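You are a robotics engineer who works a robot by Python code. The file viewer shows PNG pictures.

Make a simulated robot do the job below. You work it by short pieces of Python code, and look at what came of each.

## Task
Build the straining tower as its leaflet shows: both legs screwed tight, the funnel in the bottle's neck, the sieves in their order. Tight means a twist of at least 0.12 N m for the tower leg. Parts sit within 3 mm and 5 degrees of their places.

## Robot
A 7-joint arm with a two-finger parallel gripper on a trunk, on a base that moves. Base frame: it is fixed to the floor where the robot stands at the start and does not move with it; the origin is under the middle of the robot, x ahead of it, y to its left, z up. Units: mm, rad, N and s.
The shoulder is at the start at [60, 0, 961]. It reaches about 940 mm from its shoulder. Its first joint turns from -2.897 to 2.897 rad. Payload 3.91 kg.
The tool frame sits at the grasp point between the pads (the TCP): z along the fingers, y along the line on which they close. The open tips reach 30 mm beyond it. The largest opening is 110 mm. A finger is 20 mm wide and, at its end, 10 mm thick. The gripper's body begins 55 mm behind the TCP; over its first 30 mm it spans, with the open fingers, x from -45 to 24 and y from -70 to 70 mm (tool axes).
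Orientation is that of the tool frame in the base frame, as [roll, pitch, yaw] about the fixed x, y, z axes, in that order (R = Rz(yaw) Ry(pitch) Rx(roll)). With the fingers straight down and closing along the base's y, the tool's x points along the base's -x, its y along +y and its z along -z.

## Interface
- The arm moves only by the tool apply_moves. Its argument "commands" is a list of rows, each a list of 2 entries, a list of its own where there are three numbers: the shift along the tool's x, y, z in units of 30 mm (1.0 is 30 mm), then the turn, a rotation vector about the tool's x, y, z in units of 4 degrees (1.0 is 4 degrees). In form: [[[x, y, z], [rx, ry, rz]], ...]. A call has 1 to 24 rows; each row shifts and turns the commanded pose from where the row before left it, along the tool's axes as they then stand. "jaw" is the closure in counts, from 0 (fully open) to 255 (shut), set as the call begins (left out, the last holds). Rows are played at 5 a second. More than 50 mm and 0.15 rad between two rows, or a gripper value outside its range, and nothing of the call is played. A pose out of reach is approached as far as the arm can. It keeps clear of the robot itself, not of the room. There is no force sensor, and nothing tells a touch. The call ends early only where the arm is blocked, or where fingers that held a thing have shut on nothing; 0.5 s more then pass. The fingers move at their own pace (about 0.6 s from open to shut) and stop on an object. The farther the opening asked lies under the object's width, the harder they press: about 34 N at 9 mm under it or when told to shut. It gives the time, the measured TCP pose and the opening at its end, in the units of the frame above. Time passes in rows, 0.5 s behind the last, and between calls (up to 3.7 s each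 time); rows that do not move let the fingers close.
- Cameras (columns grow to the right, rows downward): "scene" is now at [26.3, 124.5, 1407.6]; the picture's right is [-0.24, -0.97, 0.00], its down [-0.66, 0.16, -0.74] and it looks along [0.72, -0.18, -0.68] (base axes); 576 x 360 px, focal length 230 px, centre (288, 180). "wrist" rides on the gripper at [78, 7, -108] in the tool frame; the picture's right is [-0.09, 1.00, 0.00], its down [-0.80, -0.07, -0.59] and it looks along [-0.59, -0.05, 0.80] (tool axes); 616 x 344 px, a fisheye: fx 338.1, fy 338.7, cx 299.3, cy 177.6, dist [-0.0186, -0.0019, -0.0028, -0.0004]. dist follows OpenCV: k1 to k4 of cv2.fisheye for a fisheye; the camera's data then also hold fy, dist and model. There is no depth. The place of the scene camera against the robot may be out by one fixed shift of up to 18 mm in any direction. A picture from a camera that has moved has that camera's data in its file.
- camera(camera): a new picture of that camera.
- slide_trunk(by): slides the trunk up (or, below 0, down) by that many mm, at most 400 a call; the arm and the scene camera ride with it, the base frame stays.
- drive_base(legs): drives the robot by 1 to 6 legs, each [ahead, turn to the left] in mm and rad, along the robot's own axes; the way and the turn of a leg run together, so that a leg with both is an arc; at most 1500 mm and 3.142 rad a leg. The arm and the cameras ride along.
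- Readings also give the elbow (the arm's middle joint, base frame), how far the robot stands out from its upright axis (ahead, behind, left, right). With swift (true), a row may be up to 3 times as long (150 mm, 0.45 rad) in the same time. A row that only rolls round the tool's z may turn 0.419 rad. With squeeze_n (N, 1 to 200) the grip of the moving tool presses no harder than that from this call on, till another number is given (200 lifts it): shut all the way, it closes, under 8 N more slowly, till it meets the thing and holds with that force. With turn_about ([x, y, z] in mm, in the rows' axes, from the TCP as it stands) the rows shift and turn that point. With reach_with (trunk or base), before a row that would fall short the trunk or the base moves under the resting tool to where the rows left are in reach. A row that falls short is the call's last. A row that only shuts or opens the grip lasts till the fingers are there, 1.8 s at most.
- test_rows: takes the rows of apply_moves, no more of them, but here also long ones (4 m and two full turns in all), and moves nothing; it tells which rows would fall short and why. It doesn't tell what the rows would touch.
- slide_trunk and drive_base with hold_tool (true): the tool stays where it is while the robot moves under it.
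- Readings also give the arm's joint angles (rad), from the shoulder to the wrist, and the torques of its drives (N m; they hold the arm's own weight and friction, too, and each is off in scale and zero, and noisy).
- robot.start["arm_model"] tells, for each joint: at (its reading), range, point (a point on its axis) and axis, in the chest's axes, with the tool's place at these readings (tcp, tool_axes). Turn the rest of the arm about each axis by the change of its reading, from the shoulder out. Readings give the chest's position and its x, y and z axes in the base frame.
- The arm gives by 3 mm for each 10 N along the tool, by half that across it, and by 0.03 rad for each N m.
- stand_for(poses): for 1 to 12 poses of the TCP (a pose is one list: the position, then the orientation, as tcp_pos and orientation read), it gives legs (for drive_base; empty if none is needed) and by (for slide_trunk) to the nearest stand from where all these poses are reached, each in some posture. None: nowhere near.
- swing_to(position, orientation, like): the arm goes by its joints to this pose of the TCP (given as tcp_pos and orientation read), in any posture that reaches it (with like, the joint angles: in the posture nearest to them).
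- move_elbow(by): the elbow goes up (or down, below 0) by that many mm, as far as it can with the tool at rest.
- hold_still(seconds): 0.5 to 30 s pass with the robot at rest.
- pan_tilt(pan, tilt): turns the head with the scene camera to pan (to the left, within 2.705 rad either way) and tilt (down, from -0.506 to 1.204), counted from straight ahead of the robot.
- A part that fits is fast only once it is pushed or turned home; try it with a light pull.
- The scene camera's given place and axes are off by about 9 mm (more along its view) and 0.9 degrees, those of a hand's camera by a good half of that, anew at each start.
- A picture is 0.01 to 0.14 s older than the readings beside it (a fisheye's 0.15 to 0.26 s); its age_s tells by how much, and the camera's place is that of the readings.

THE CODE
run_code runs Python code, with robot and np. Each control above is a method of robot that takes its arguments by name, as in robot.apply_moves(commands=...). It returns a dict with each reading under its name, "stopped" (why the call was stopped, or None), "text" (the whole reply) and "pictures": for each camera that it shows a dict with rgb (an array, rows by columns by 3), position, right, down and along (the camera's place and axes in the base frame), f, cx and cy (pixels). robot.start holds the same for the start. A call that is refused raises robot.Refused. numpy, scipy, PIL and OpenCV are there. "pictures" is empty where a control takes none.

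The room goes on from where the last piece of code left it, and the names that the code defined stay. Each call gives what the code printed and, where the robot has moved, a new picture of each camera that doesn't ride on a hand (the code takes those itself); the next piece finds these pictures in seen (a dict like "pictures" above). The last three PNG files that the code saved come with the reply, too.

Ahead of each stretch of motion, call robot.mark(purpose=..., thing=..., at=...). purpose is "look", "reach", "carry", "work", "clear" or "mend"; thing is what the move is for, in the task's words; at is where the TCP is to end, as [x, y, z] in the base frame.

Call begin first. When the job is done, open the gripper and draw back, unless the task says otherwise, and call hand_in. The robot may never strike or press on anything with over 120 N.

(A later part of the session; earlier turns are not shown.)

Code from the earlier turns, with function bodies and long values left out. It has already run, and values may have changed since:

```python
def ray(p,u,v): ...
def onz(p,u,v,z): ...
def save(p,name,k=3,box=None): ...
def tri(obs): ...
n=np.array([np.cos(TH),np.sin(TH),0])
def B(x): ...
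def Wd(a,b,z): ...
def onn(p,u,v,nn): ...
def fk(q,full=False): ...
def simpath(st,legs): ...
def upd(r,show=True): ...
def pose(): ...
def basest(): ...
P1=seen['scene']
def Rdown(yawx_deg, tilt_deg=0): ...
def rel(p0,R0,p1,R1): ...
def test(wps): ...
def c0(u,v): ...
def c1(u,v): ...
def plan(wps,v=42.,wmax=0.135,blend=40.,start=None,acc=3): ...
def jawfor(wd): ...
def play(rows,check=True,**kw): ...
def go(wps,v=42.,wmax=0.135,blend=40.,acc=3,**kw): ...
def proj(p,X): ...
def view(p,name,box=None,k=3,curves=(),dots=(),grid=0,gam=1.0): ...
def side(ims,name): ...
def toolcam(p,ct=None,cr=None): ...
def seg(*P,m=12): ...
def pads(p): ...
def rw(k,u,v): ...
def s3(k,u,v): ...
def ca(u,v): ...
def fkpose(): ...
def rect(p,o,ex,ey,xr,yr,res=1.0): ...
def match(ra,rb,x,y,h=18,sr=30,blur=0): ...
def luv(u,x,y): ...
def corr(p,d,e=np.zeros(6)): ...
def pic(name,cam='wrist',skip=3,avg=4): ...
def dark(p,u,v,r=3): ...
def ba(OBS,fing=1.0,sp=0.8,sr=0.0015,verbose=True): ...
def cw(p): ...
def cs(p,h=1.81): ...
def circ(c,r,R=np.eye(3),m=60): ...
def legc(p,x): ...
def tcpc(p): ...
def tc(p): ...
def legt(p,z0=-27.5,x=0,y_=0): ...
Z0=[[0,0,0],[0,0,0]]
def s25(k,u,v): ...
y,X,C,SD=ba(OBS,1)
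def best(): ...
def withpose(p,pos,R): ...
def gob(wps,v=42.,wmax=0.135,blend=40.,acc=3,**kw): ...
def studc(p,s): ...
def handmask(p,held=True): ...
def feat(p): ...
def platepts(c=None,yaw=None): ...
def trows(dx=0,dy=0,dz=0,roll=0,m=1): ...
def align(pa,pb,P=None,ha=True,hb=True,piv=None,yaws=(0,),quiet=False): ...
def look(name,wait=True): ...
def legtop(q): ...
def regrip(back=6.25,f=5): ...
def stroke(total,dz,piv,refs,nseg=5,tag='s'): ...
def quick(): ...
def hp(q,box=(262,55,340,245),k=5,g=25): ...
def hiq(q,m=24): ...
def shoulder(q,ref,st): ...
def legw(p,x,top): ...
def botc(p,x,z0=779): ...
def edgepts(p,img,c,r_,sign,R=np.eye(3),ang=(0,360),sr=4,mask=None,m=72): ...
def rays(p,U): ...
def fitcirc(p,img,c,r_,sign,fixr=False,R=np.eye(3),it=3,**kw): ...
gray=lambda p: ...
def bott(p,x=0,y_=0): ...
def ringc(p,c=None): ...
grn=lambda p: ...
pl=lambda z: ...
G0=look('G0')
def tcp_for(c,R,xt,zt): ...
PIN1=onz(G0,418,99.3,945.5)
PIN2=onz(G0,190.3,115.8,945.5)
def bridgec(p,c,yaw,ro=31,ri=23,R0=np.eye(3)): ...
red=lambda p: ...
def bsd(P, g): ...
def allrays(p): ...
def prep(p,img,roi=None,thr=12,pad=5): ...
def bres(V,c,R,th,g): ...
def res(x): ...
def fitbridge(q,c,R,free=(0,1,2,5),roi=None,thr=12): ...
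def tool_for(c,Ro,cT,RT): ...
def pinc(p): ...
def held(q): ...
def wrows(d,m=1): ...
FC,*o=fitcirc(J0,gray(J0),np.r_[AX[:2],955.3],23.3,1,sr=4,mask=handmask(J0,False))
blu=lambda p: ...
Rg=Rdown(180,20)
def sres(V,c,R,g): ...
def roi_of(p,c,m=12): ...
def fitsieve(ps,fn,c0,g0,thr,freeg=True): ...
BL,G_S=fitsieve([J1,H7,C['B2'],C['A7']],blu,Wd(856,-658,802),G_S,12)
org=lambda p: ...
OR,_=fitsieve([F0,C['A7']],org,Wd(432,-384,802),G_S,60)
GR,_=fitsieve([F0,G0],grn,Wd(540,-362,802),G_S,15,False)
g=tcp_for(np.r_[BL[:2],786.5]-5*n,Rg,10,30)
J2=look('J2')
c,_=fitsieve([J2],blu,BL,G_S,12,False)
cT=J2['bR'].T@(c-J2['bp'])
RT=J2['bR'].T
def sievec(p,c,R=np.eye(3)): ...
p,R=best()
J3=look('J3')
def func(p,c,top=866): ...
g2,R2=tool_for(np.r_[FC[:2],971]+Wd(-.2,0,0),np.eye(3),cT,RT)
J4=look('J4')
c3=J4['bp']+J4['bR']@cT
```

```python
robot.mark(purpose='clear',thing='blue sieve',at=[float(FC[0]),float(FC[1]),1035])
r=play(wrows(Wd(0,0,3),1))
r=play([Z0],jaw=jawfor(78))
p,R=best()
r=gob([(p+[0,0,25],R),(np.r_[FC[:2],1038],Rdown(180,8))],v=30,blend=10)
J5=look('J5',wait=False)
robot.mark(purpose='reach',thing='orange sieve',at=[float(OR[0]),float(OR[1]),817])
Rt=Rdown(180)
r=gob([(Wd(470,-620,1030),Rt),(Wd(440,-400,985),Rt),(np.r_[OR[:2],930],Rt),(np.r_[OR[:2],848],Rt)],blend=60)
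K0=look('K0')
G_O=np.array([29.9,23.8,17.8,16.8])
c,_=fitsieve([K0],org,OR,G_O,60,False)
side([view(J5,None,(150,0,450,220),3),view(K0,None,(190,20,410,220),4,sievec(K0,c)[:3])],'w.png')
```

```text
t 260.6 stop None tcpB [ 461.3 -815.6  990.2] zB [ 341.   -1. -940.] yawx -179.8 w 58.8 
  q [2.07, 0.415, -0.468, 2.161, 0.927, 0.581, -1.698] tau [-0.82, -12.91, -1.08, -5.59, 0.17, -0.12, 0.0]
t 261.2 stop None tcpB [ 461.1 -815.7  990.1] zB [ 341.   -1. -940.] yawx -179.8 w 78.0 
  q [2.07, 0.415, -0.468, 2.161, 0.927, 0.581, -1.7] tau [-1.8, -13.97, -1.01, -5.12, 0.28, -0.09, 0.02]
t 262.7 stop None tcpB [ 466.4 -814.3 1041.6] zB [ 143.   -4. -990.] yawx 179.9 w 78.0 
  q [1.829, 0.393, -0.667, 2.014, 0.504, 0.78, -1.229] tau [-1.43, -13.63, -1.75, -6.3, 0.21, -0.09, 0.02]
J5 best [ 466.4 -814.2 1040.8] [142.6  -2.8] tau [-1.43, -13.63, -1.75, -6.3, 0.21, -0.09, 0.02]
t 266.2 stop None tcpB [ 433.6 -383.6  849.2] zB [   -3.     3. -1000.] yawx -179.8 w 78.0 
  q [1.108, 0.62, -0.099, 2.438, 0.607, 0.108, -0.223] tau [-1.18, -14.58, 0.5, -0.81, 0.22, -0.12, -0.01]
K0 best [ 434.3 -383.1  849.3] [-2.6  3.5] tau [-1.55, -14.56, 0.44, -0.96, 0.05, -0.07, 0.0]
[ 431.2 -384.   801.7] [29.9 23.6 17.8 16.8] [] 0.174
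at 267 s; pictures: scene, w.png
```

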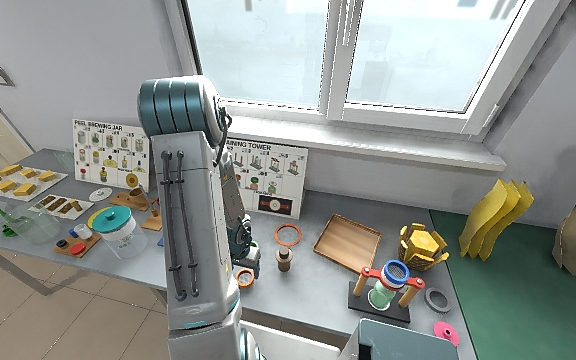

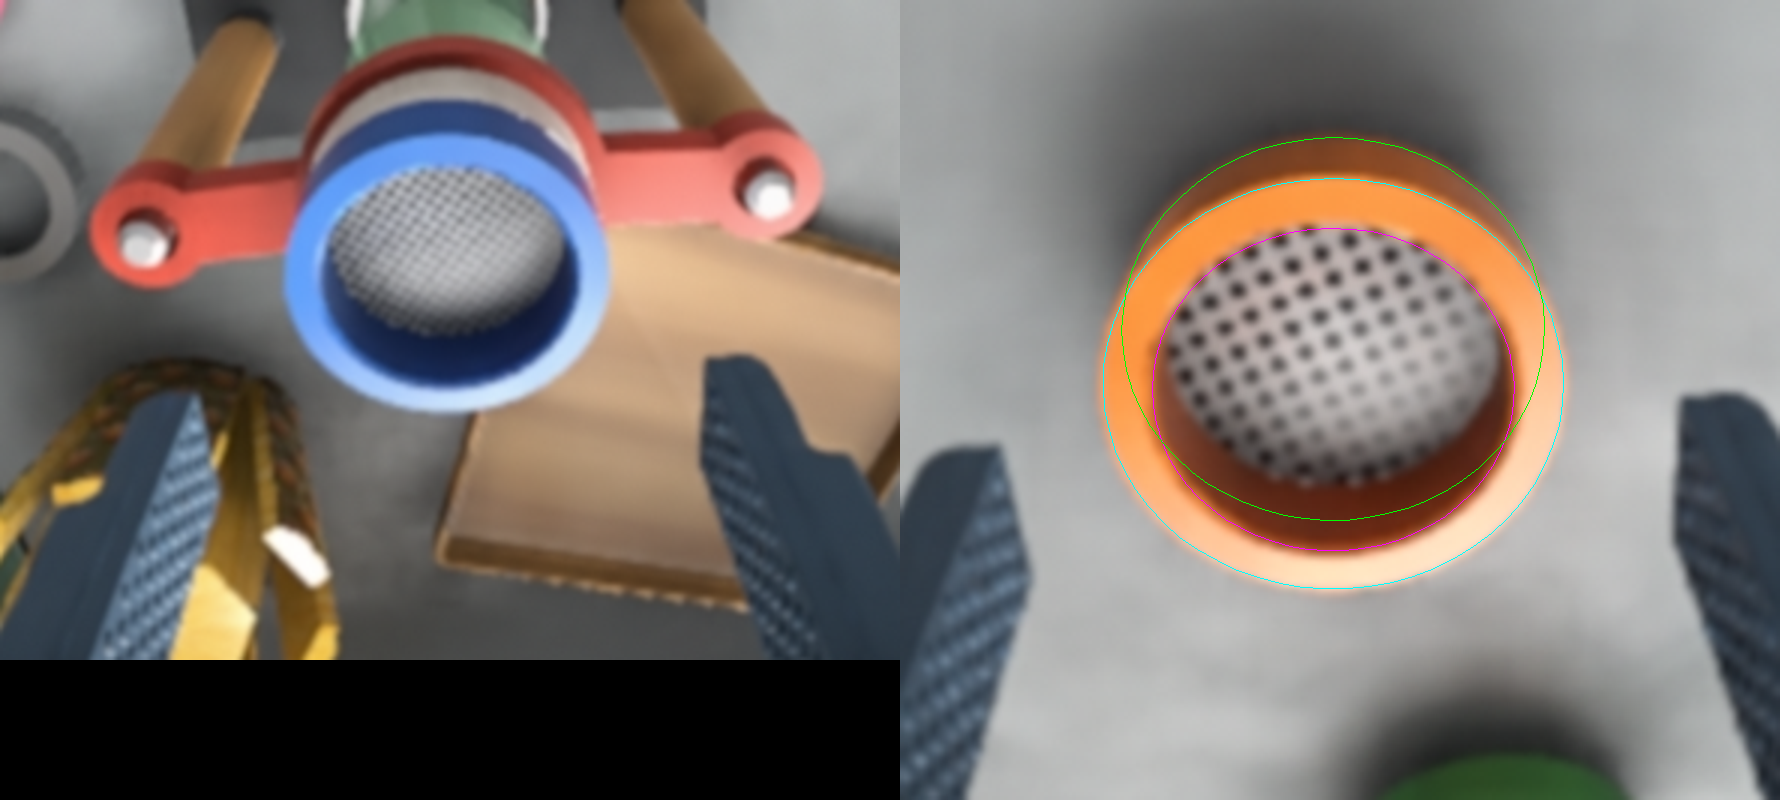

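```python
OR=c
r=gob([(np.r_[OR[:2],817.5],Rt)],v=15)
r=play([Z0],jaw=255,squeeze_n=15)
K1=look('K1',wait=False)
c,_=fitsieve([K1],org,OR,G_O,60,False)
cT=K1['bR'].T@(c-K1['bp']);RT=K1['bR'].T;print(cT)
assert 56<r['width']<62
BT_,_=fitsieve([J5],lambda p:np.minimum(blu(p),40),np.r_[FC[:2],974],G_O,20,False)
robot.mark(purpose='carry',thing='orange sieve',at=[float(FC[0]),float(FC[1]),1008])
p,R=best();TG=Wd(468.3,-814.8,0)
g2,R2=tool_for(np.r_[TG[:2],1008],np.eye(3),cT,RT)
r=gob([(p+[0,0,130],R2),(Wd(465,-560,1045),R2),(g2+[0,0,28],R2),(g2,R2)],blend=50)
K2=look('K2')
c3=K2['bp']+K2['bR']@cT;print(B(c3),B((K2['bR']@RT)[:,2])*1000)
view(K2,'w.png',(130,0,470,220),5,func(K2,TG,974)+sievec(K2,c3)[:3],dots=proj(K2,[PIN1,PIN2]))
```

```text
t 268.1 stop None tcpB [ 430.1 -382.7  815. ] zB [   -2.     3. -1000.] yawx 179.7 w 78.0 
  q [1.203, 0.723, 0.009, 2.424, 0.616, -0.005, -0.234] tau [-0.96, -15.07, 1.4, -0.78, 0.1, -0.16, 0.02]
t 269.8 stop None tcpB [ 429.6 -382.9  814.8] zB [   -4.     3. -1000.] yawx 179.7 w 59.2 
  q [1.204, 0.723, 0.01, 2.426, 0.616, -0.007, -0.234] tau [-0.99, -15.12, 0.91, -0.75, 0.01, -0.17, -0.04]
K1 best [ 430.1 -382.4  815. ] [-3.  2.] tau [-0.99, -15.12, 0.91, -0.75, 0.01, -0.17, -0.04]
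[ 431.  -382.5  800.3] [29.9 23.6 17.8 16.8] [] 0.195
[-1.  -0.1 14.7]
[ 466.8 -814.9  974.6] [29.9 22.7 17.8 16.8] [] 0.375
t 273.7 stop None tcpB [ 465.9 -814.6 1025.9] zB [   -0.    -2. -1000.] yawx 179.9 w 59.2 
  q [1.74, 0.49, -0.747, 1.958, 0.436, 0.857, -1.143] tau [-1.39, -14.45, -2.29, -5.58, 0.16, -0.21, 0.07]
K2 best [ 466.5 -814.  1024.9] [ 0.5 -1.8] tau [-1.58, -14.39, -2.5, -5.86, 0.07, -0.14, 0.09]
[ 467.6 -814.1 1010.2] [  -3.5    3.7 1000. ]
at 274 s; pictures: scene, w.png
```

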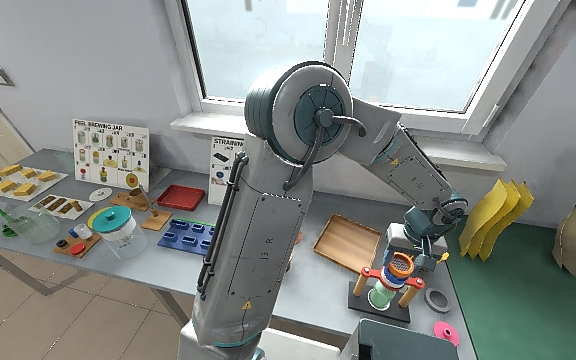

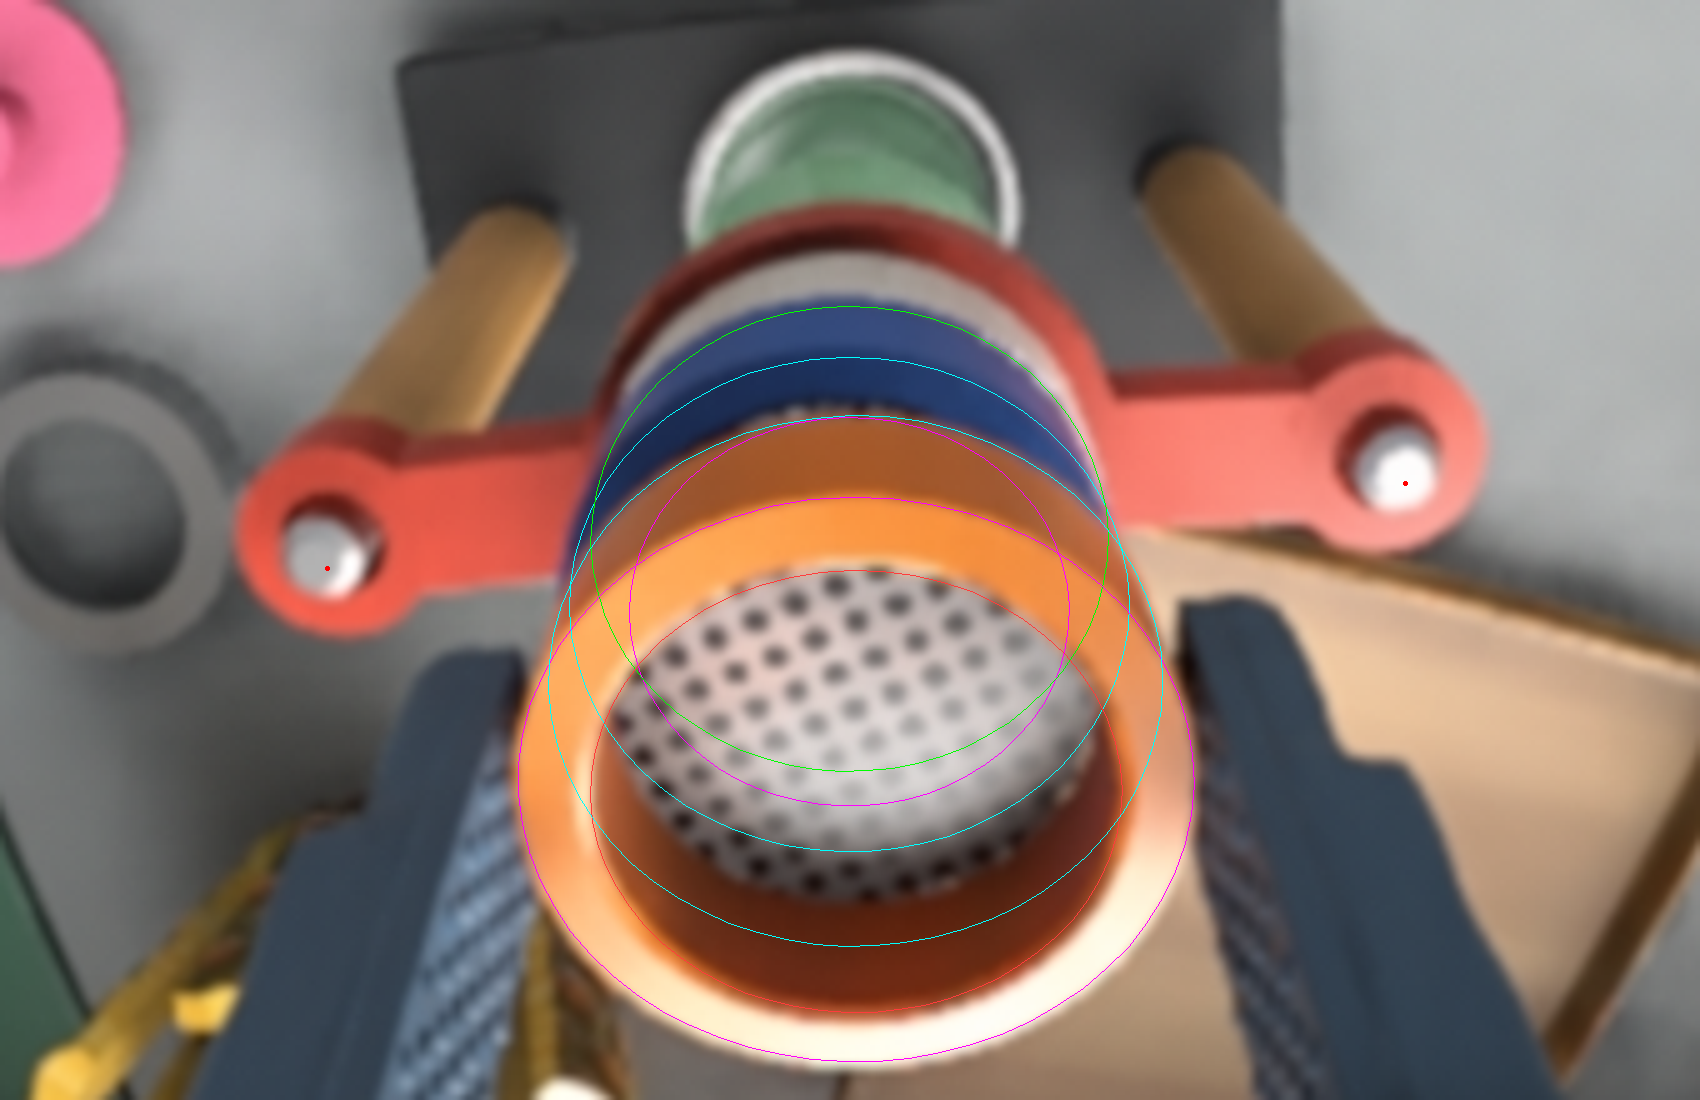

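```python
g2,R2=tool_for(Wd(467.4,-815.0,989.8),np.eye(3),cT,RT)
r=gob([(g2+[0,0,13],R2),(g2,R2)],v=4,blend=2,acc=2)
K3=look('K3')
c3=K3['bp']+K3['bR']@cT;print(B(c3),B((K3['bR']@RT)[:,2])*1000)
view(K3,'w.png',(130,0,470,220),5,dots=proj(K3,[PIN1,PIN2]))
```

```text
t 275.8 stop None tcpB [ 467.3 -815.  1007. ] zB [   -1.     4. -1000.] yawx 179.7 w 59.2 
  q [1.768, 0.527, -0.719, 1.965, 0.469, 0.826, -1.169] tau [-1.34, -12.53, -2.85, -4.31, 0.05, -0.24, -0.02]
K3 best [ 467.9 -814.4 1006.6] [-1.5  4. ] tau [-1.22, -12.97, -2.41, -3.94, 0.12, -0.23, 0.0]
[ 468.9 -814.4  991.9] [  -1.5   -2.1 1000. ]
at 276 s; pictures: scene, w.png
```

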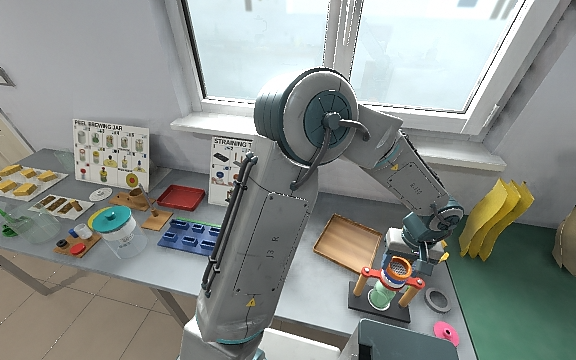

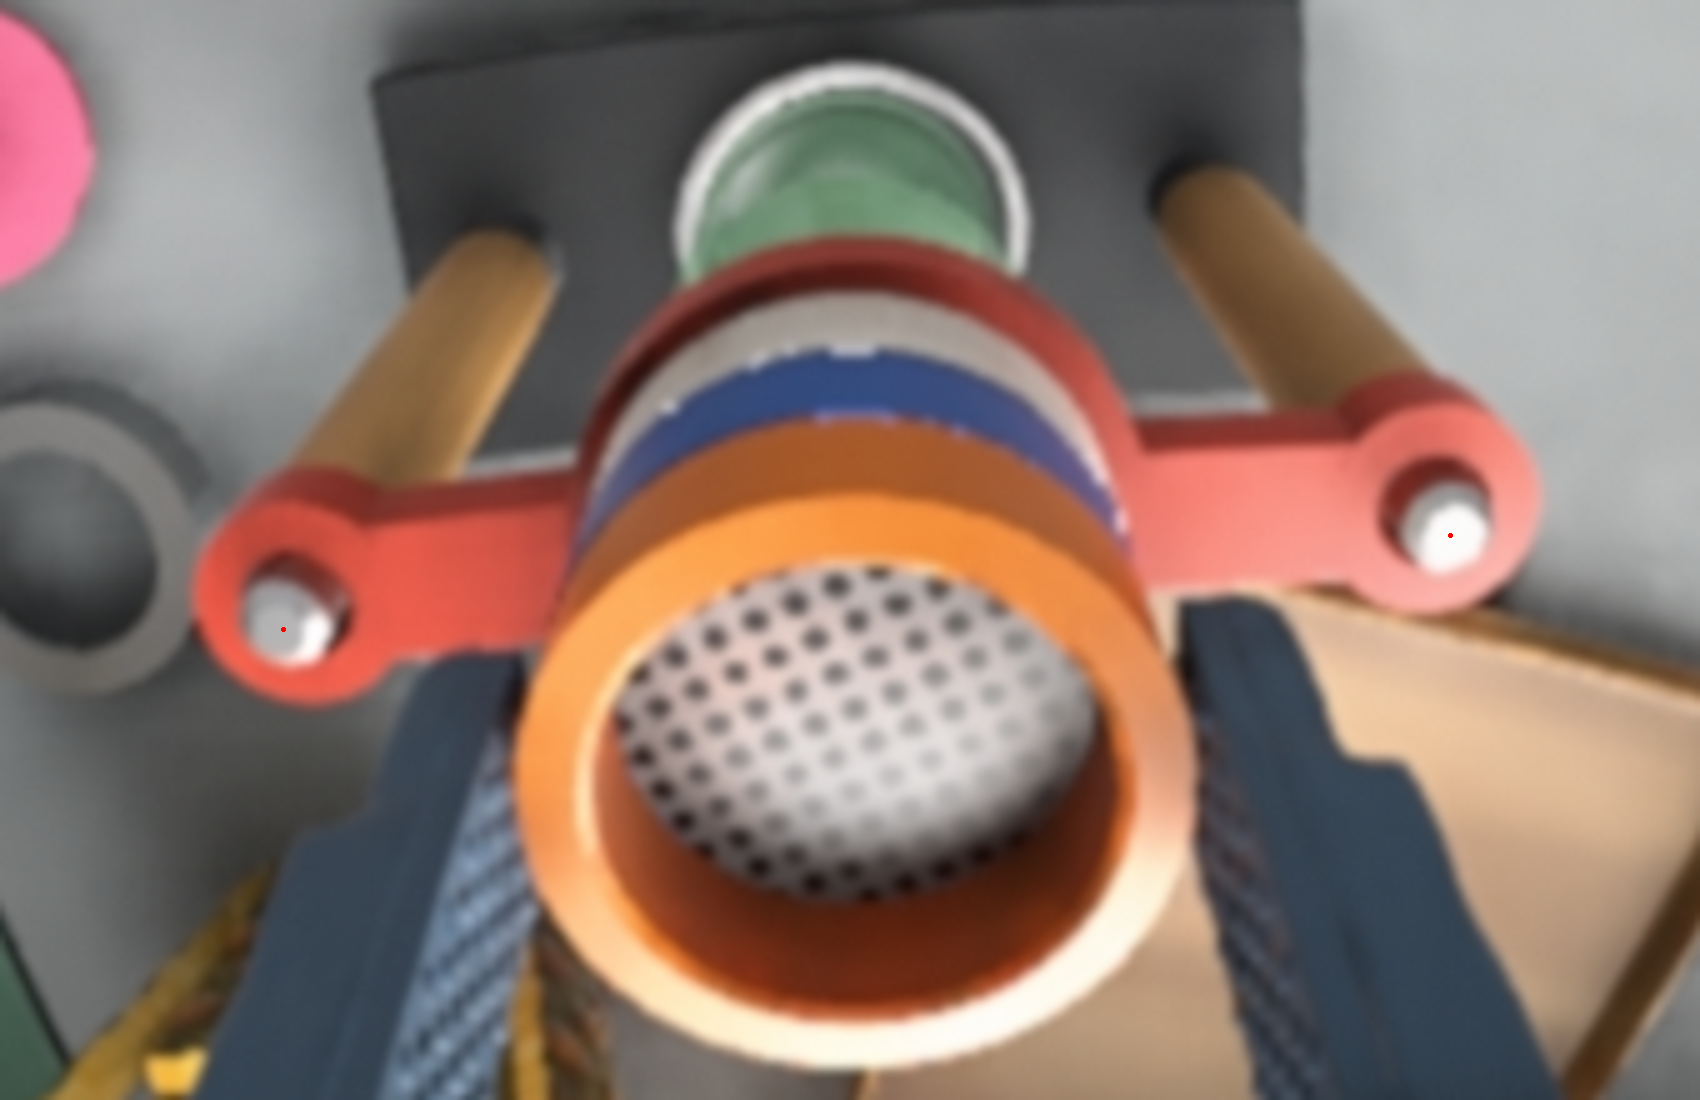

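```python
robot.mark(purpose='clear',thing='orange sieve',at=[float(FC[0]),float(FC[1]),1050])
r=play(wrows(Wd(0,0,2.2),1))
r=play([Z0],jaw=jawfor(78))
p,R=best()
robot.mark(purpose='reach',thing='green sieve',at=[float(GR[0]),float(GR[1]),817])
r=gob([(p+[0,0,55],Rt),(Wd(490,-620,1040),Rt),(Wd(535,-380,985),Rt),(np.r_[GR[:2],930],Rt),(np.r_[GR[:2],848],Rt)],blend=50)
M0=look('M0')
c,_=fitsieve([M0],lambda p:np.minimum(grn(p),30),GR,G_O,15,False)
view(M0,'w.png',None,3,sievec(M0,c)[:3],grid=20)
```

```text
t 276.7 stop None tcpB [ 467.3 -815.  1007. ] zB [   -1.     6. -1000.] yawx 179.7 w 59.2 
  q [1.768, 0.525, -0.719, 1.965, 0.468, 0.827, -1.169] tau [-0.57, -14.53, -2.15, -5.49, 0.05, -0.04, -0.07]
t 277.3 stop None tcpB [ 467.1 -815.1 1006.9] zB [   -1.     8. -1000.] yawx 179.8 w 78.3 
  q [1.77, 0.525, -0.719, 1.965, 0.469, 0.827, -1.171] tau [-1.12, -14.43, -2.48, -5.6, 0.13, -0.11, 0.01]
t 281.3 stop None tcpB [ 539.  -359.6  845.9] zB [   -2.    -4. -1000.] yawx 179.7 w 78.3 
  q [0.949, 0.756, -0.344, 2.101, 0.644, 0.389, -0.234] tau [-1.36, -16.86, -1.4, -2.63, 0.15, -0.14, 0.0]
M0 best [ 539.1 -359.8  845.3] [-0.6 -3.5] tau [-1.6, -17.76, -1.26, -3.08, 0.13, -0.14, 0.02]
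[ 539.5 -360.7  803.1] [29.9 22.8 17.8 16.8] [] 0.31
at 282 s; pictures: scene, w.png
```

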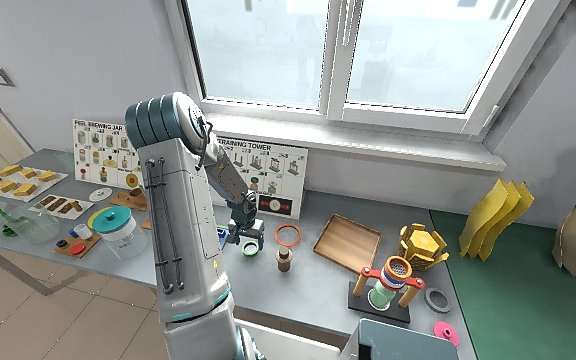

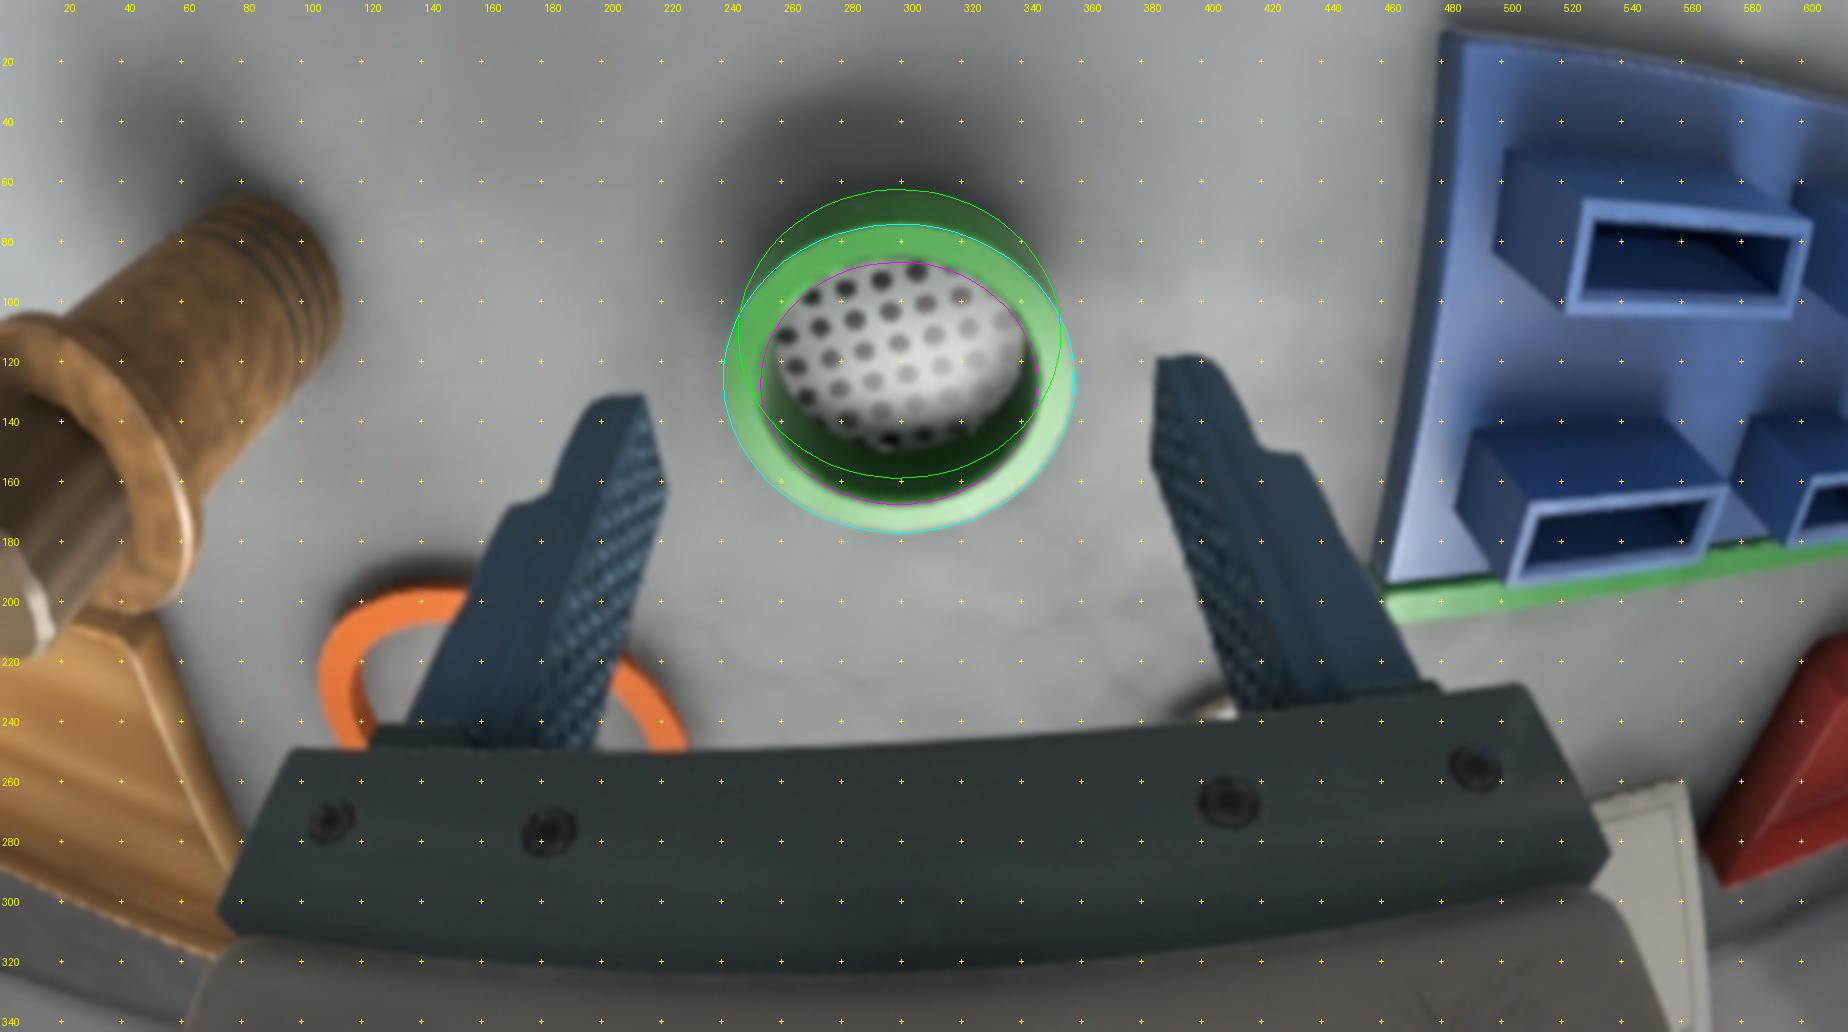

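```python
GR=onz(M0,*proj(M0,c)[0],801.2);print(B(GR))
r=gob([(np.r_[GR[:2],817.5],Rt)],v=15)
r=play([Z0],jaw=255,squeeze_n=15)
M1=look('M1',wait=False)
c,_=fitsieve([M1],grn,GR,G_O,15,False);c=onz(M1,*proj(M1,c)[0],(c[2]+801)/2)
cT=M1['bR'].T@(c-M1['bp']);RT=M1['bR'].T;print(cT)
assert 56<r['width']<62
robot.mark(purpose='carry',thing='green sieve',at=[float(FC[0]),float(FC[1]),1026])
p,R=best();TG=Wd(468.3,-814.5,0)
g2,R2=tool_for(np.r_[TG[:2],1026],np.eye(3),cT,RT)
r=gob([(p+[0,0,140],R2),(Wd(505,-560,1060),R2),(g2+[0,0,28],R2),(g2,R2)],blend=50)
M2=look('M2')
c3=M2['bp']+M2['bR']@cT;print(B(c3),B((M2['bR']@RT)[:,2])*1000)
view(M2,'w.png',(130,0,470,220),5,func(M2,TG,992)+sievec(M2,c3)[:3],dots=proj(M2,[PIN1,PIN2]))
```

```text
[ 540.5 -360.8  801.2]
t 282.9 stop None tcpB [ 539.2 -360.5  818. ] zB [    0.    -5. -1000.] yawx -179.7 w 78.3 
  q [1.0, 0.819, -0.284, 2.082, 0.67, 0.332, -0.272] tau [-1.27, -17.63, -0.61, -2.74, 0.16, -0.18, 0.01]
t 284.4 stop None tcpB [ 539.  -359.8  817.9] zB [   -1.     2. -1000.] yawx -179.8 w 58.3 
  q [1.007, 0.817, -0.278, 2.084, 0.674, 0.33, -0.278] tau [-0.99, -17.87, -1.01, -2.76, 0.07, -0.18, -0.06]
M1 best [ 539.5 -359.9  817.2] [-1.4  1.8] tau [-0.99, -17.87, -1.01, -2.76, 0.07, -0.18, -0.06]
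[ 539.1 -359.8  800.2] [29.9 23.8 17.8 16.8] [] 0.174
[ 0.7  0.1 16.6]
t 288.4 stop None tcpB [ 468.2 -815.9 1042.3] zB [   -1.     2. -1000.] yawx -179.7 w 58.3 
  q [1.717, 0.475, -0.78, 1.932, 0.421, 0.906, -1.14] tau [-1.16, -13.69, -2.4, -6.72, 0.12, -0.04, 0.04]
M2 best [ 469.4 -816.2 1042.7] [-0.3  1.9] tau [-1.21, -13.73, -2.38, -6.01, 0.1, -0.11, 0.07]
[ 468.7 -816.1 1026.1] [  -1.    -0.1 1000. ]
at 289 s; pictures: scene, w.png
```

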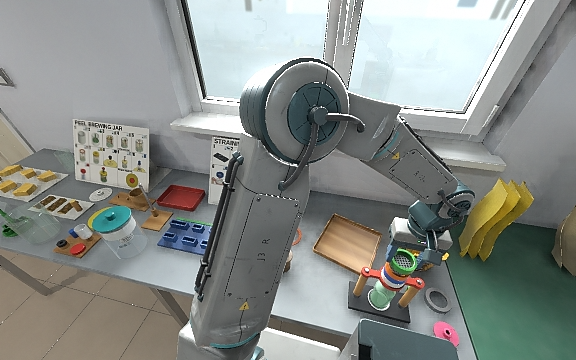

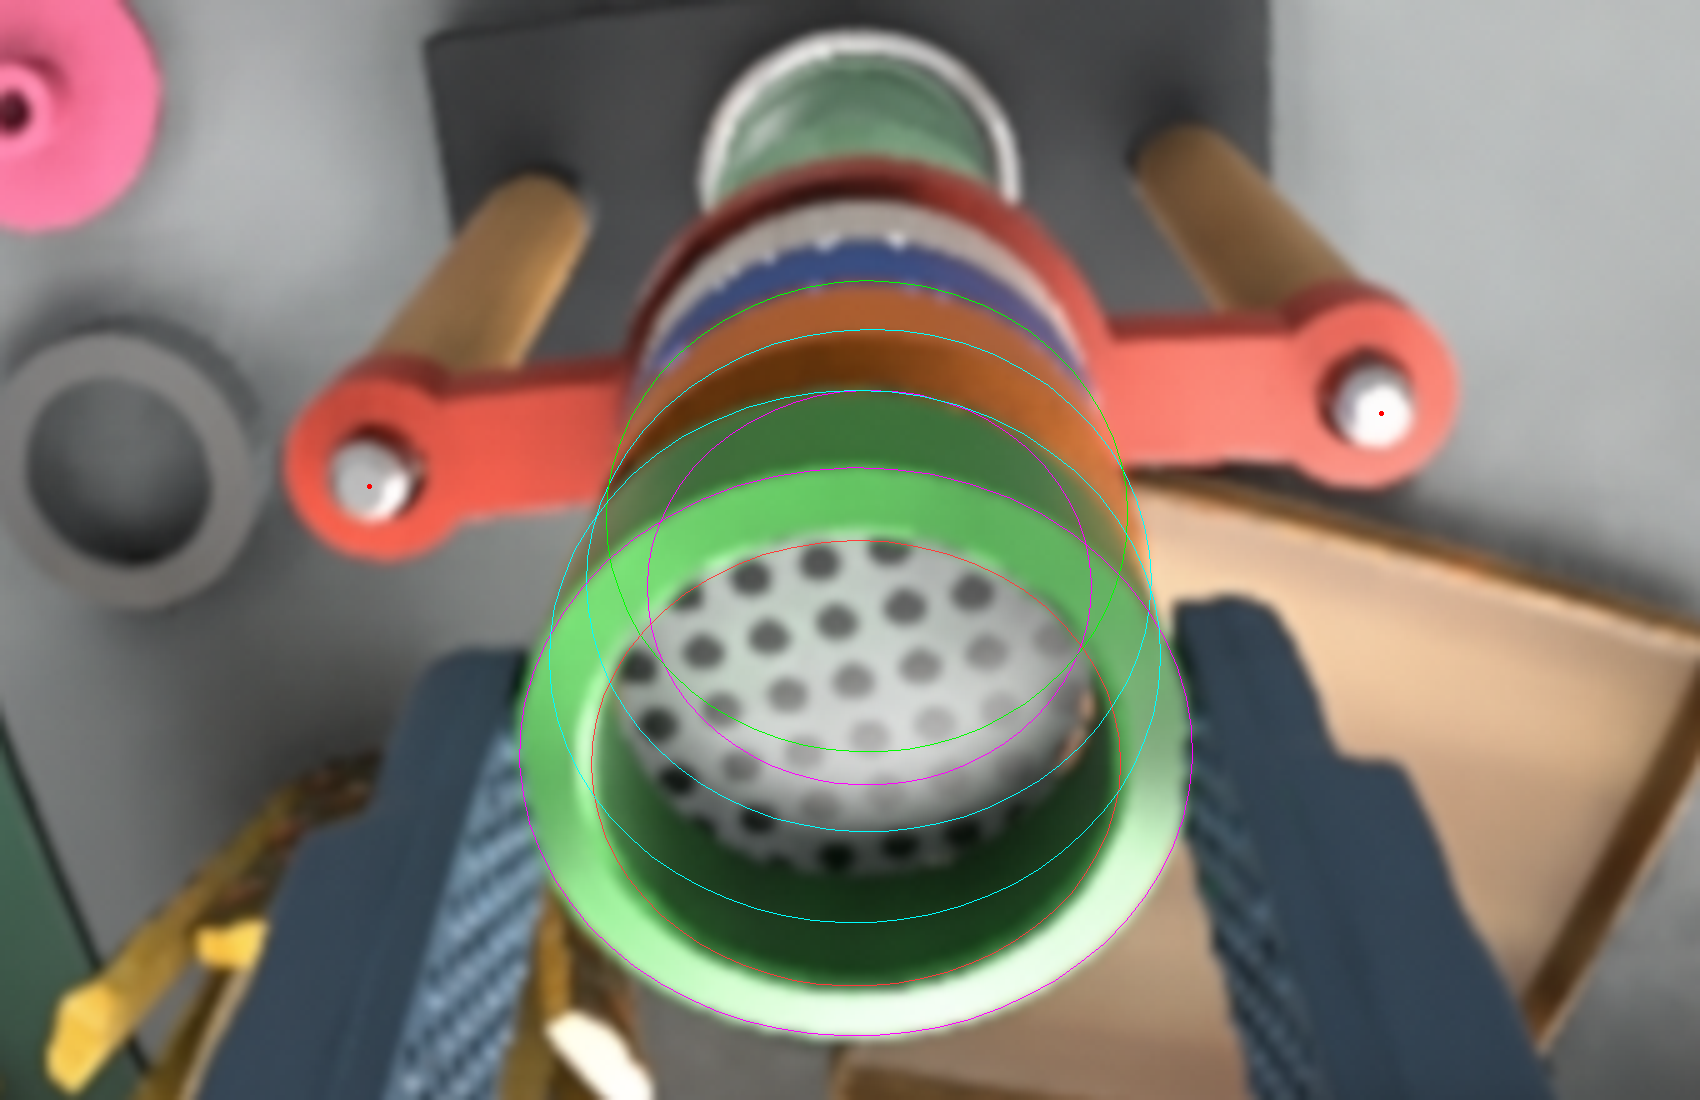

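```python
g2,R2=tool_for(Wd(468.5,-815.0,1007.8),np.eye(3),cT,RT)
r=gob([(g2+[0,0,13],R2),(g2,R2)],v=4,blend=2,acc=2)
M3=look('M3')
c3=M3['bp']+M3['bR']@cT;print(B(c3),B((M3['bR']@RT)[:,2])*1000)
view(M3,'w.png',(130,0,470,220),5,dots=proj(M3,[PIN1,PIN2]))
print('lid',B(X['lid']))
side([view(G0,None,(570,145,616,200),12,grid=10),view(P1,None,(295,192,330,220),24,grid=5)],'a.png')
```

```text
t 290.2 stop None tcpB [ 468.9 -814.  1027.7] zB [   -1.     2. -1000.] yawx -179.8 w 58.3 
  q [1.73, 0.497, -0.759, 1.95, 0.445, 0.871, -1.155] tau [-0.65, -12.42, -1.93, -5.21, 0.14, -0.19, 0.02]
M3 best [ 469.6 -813.4 1027.3] [-0.6  2.1] tau [-0.87, -13.27, -2.28, -4.95, -0.03, -0.21, 0.03]
[ 468.9 -813.3 1010.7] [  -0.7   -0.4 1000. ]
lid [ 674.8 -277.5  782.6]
at 291 s; pictures: scene, w.png, a.png
```

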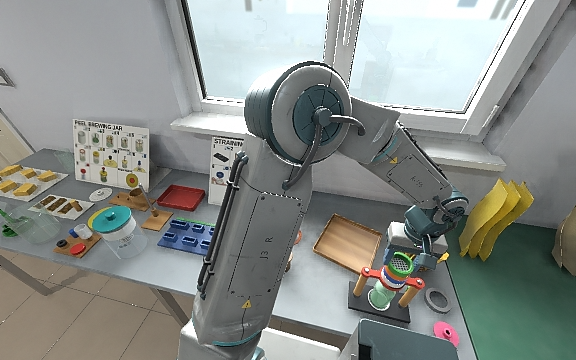

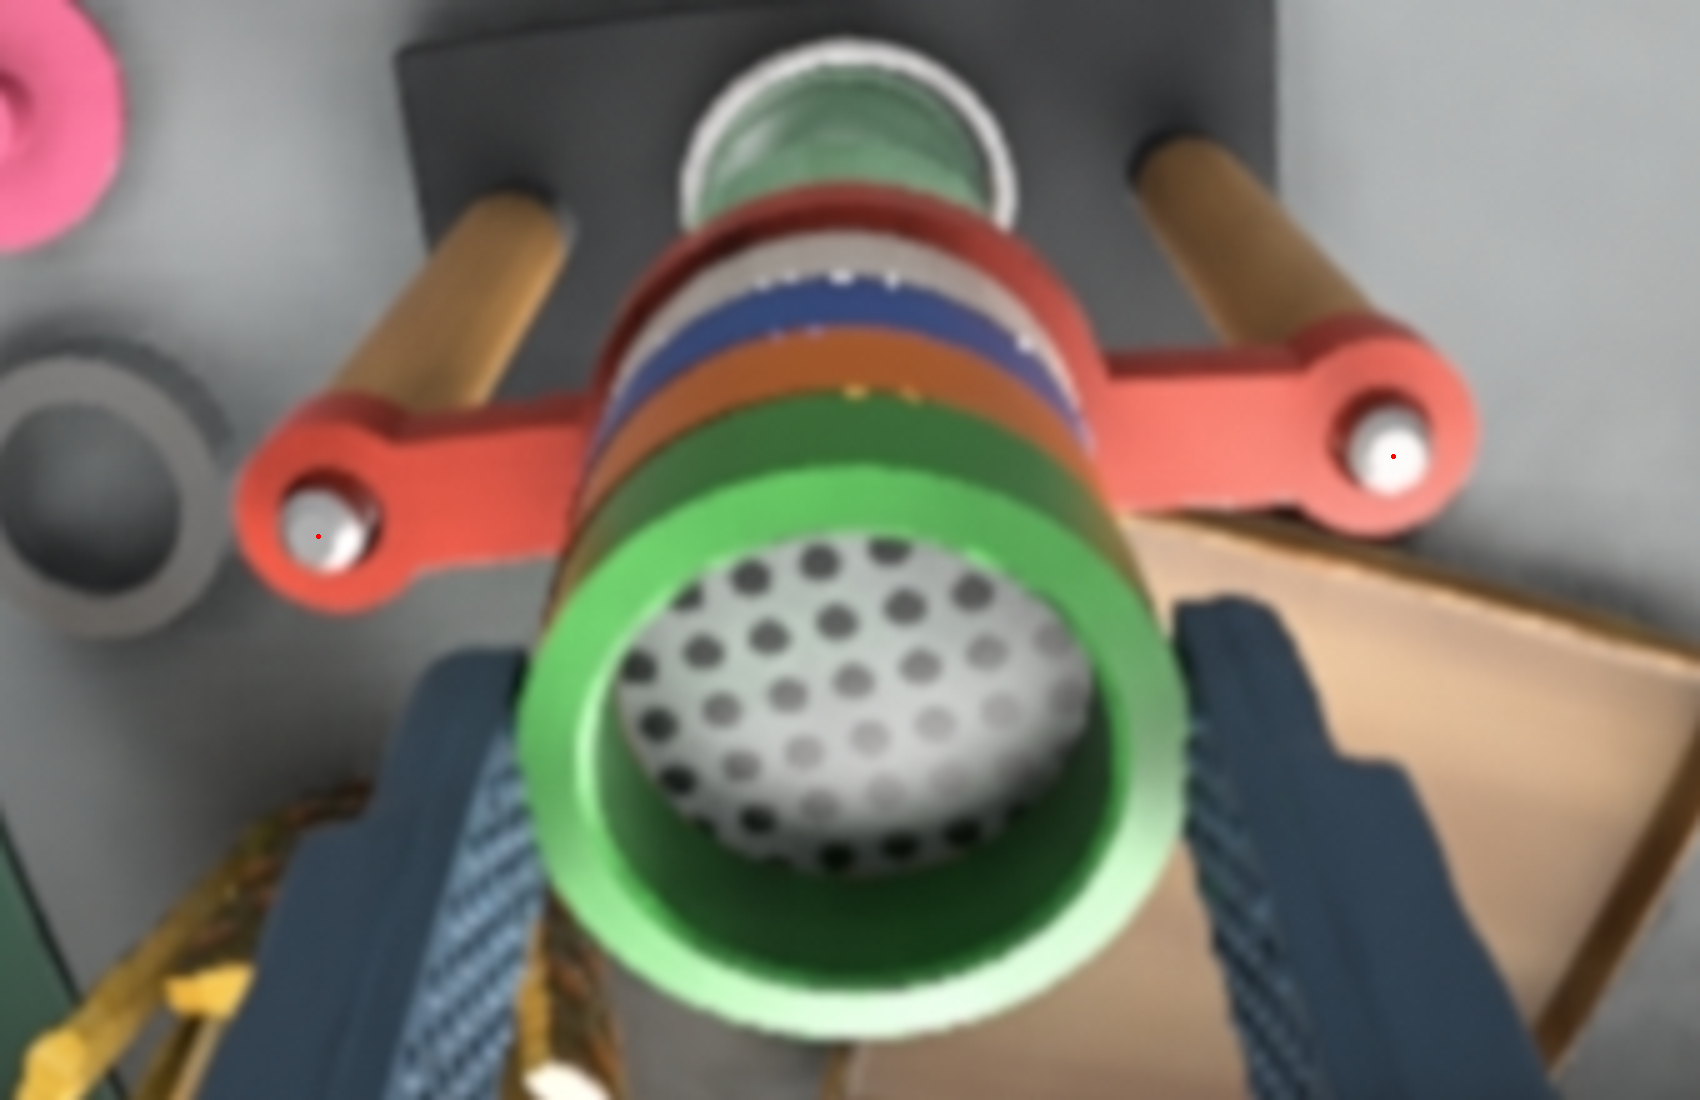

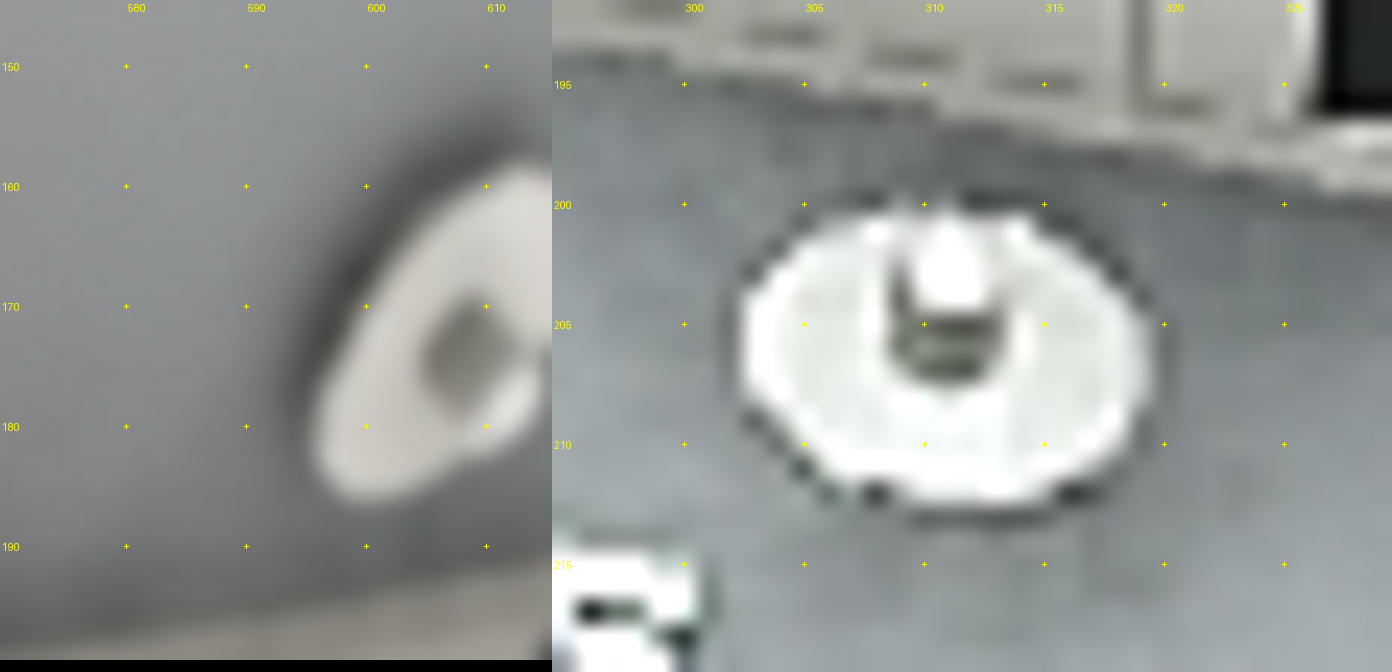

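```python
robot.mark(purpose='clear',thing='green sieve',at=[float(FC[0]),float(FC[1]),1070])
r=play(wrows(Wd(0,0,2.7),1))
r=play([Z0],jaw=jawfor(76))
p,R=best()
r=gob([(p+[0,0,42],Rt)],v=30)
M4=look('M4',wait=False)
LD,e=tri([(G0,611.5,179),(C['P1'],311,202.5)]);print(B(LD),e)
robot.mark(purpose='reach',thing='lid',at=[float(LD[0]),float(LD[1]),819])
r=gob([(Wd(500,-680,1070),Rt),(Wd(640,-320,965),Rt),(np.r_[LD[:2],900],Rt),(np.r_[LD[:2],852],Rt)],blend=60,jaw=jawfor(38))
N0=look('N0')
def lidc(p,c,R=np.eye(3)): return [proj(p,circ(c-R[:,2]*z,r_,R)) for z,r_ in ((-16,8),(0,8),(0,29.7),(3,29.7))]
side([view(M4,None,(150,0,450,220),3),view(N0,None,(220,20,380,180),5,lidc(N0,np.r_[LD[:2],786]),grid=10)],'w.png')
```

```text
t 291.2 stop None tcpB [ 469.4 -814.9 1028.3] zB [   -1.     2. -1000.] yawx -179.8 w 58.3 
  q [1.73, 0.496, -0.761, 1.948, 0.443, 0.873, -1.154] tau [-1.74, -14.28, -2.21, -6.01, 0.05, -0.01, 0.05]
t 291.8 stop None tcpB [ 469.9 -815.1 1028.8] zB [   -1.     2. -1000.] yawx -179.8 w 75.6 
  q [1.728, 0.496, -0.761, 1.946, 0.442, 0.874, -1.152] tau [-1.28, -13.79, -2.44, -5.69, 0.2, -0.16, 0.0]
t 293.0 stop None tcpB [ 469.  -813.3 1069.9] zB [   -1.     2. -1000.] yawx -179.8 w 75.6 
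  q [1.691, 0.433, -0.805, 1.902, 0.375, 0.967, -1.098] tau [-1.5, -13.48, -1.98, -6.2, 0.06, -0.23, 0.03]
M4 best [ 470.2 -813.9 1069.2] [-1.7  1.8] tau [-1.5, -13.48, -1.98, -6.2, 0.06, -0.23, 0.03]
[ 673.4 -276.6  802.7] [0.9, 0.9]
t 297.1 stop None tcpB [ 676.1 -279.   852.2] zB [    2.    -4. -1000.] yawx 179.5 w 39.5 
  q [0.867, 1.012, -0.49, 1.506, 0.606, 0.777, -0.021] tau [-0.9, -20.96, -2.74, -5.36, 0.23, -0.06, 0.01]
N0 best [ 676.4 -278.9  851.7] [ 0.8 -2. ] tau [-1.59, -22.16, -3.43, -4.82, 0.06, -0.12, 0.0]
at 298 s; pictures: scene, w.png
```

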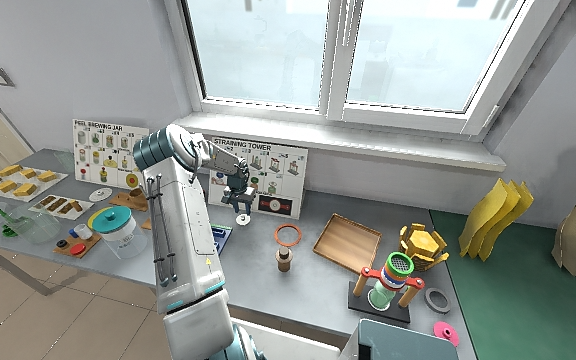

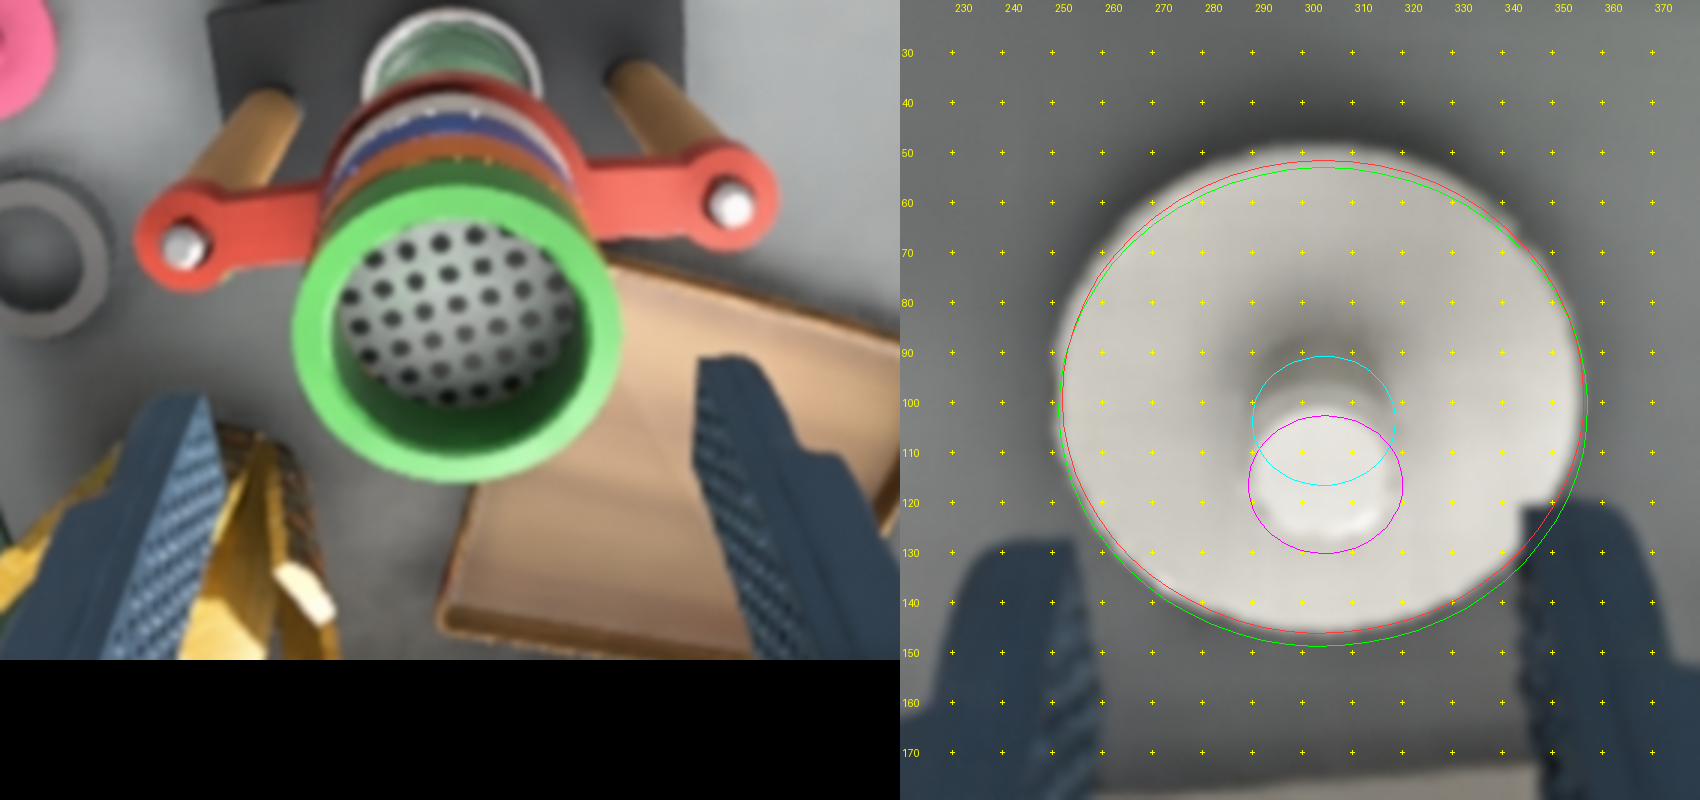

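```python
c,*o=fitcirc(N0,gray(N0),np.r_[LD[:2],786],29.7,-1,sr=5,ang=(-100+13,100+13),mask=handmask(N0,False));print(B(c),o)
r=gob([(np.r_[c[:2],820],Rt)],v=15)
r=play([Z0],jaw=255,squeeze_n=15)
N1=look('N1',wait=False)
c,*o=fitcirc(N1,gray(N1),np.r_[c[:2],785],29.7,-1,sr=5,mask=handmask(N1,False));print(B(c),o)
cT=N1['bR'].T@(c-N1['bp']);RT=N1['bR'].T;print(cT)
assert 12<r['width']<20
robot.mark(purpose='carry',thing='lid',at=[float(FC[0]),float(FC[1]),1047])
p,R=best();TG=Wd(468.5,-814.3,0)
g2,R2=tool_for(np.r_[TG[:2],1028],np.eye(3),cT,RT)
r=gob([(p+[0,0,90],R2),(Wd(560,-560,1060),R2),(g2+[0,0,28],R2),(g2,R2)],blend=50)
N2=look('N2')
c3=N2['bp']+N2['bR']@cT;print(B(c3),B((N2['bR']@RT)[:,2])*1000)
view(N2,'w.png',(130,0,470,220),5,func(N2,TG,1010.3)+lidc(N2,c3)[2:3],dots=proj(N2,[PIN1,PIN2]))
```

```text
[ 671.8 -277.1  786. ] [29.3, 0.15, 48]
t 299.0 stop None tcpB [ 671.4 -276.2  819.3] zB [   -0.    -2. -1000.] yawx 180.0 w 39.5 
  q [0.878, 1.063, -0.459, 1.506, 0.623, 0.723, -0.038] tau [-1.68, -22.08, -2.68, -4.53, 0.2, -0.09, 0.03]
t 300.6 stop None tcpB [ 671.9 -276.   819.5] zB [   -2.    -2. -1000.] yawx 180.0 w 16.8 
  q [0.88, 1.065, -0.459, 1.503, 0.623, 0.726, -0.037] tau [-0.98, -21.63, -2.62, -4.55, 0.18, -0.12, -0.06]
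N1 best [ 672.  -276.   819.4] [-2.1 -1.4] tau [-0.98, -21.63, -2.62, -4.55, 0.18, -0.12, -0.06]
[ 671.4 -276.1  785. ] [29.95, 0.11, 38]
[ 0.5 -0.  34.4]
t 305.2 stop None tcpB [ 469.8 -816.5 1063.3] zB [   -2.    -2. -1000.] yawx -179.9 w 16.8 
  q [1.689, 0.447, -0.81, 1.908, 0.393, 0.953, -1.112] tau [-1.07, -13.99, -2.2, -6.77, 0.19, -0.07, -0.03]
N2 best [ 470.1 -815.9 1063.3] [-1. -1.] tau [-1.66, -13.94, -3.0, -6.46, 0.05, -0.14, 0.02]
[ 469.6 -816.  1028.9] [  -1.1   -0.4 1000. ]
at 306 s; pictures: scene, w.png
```

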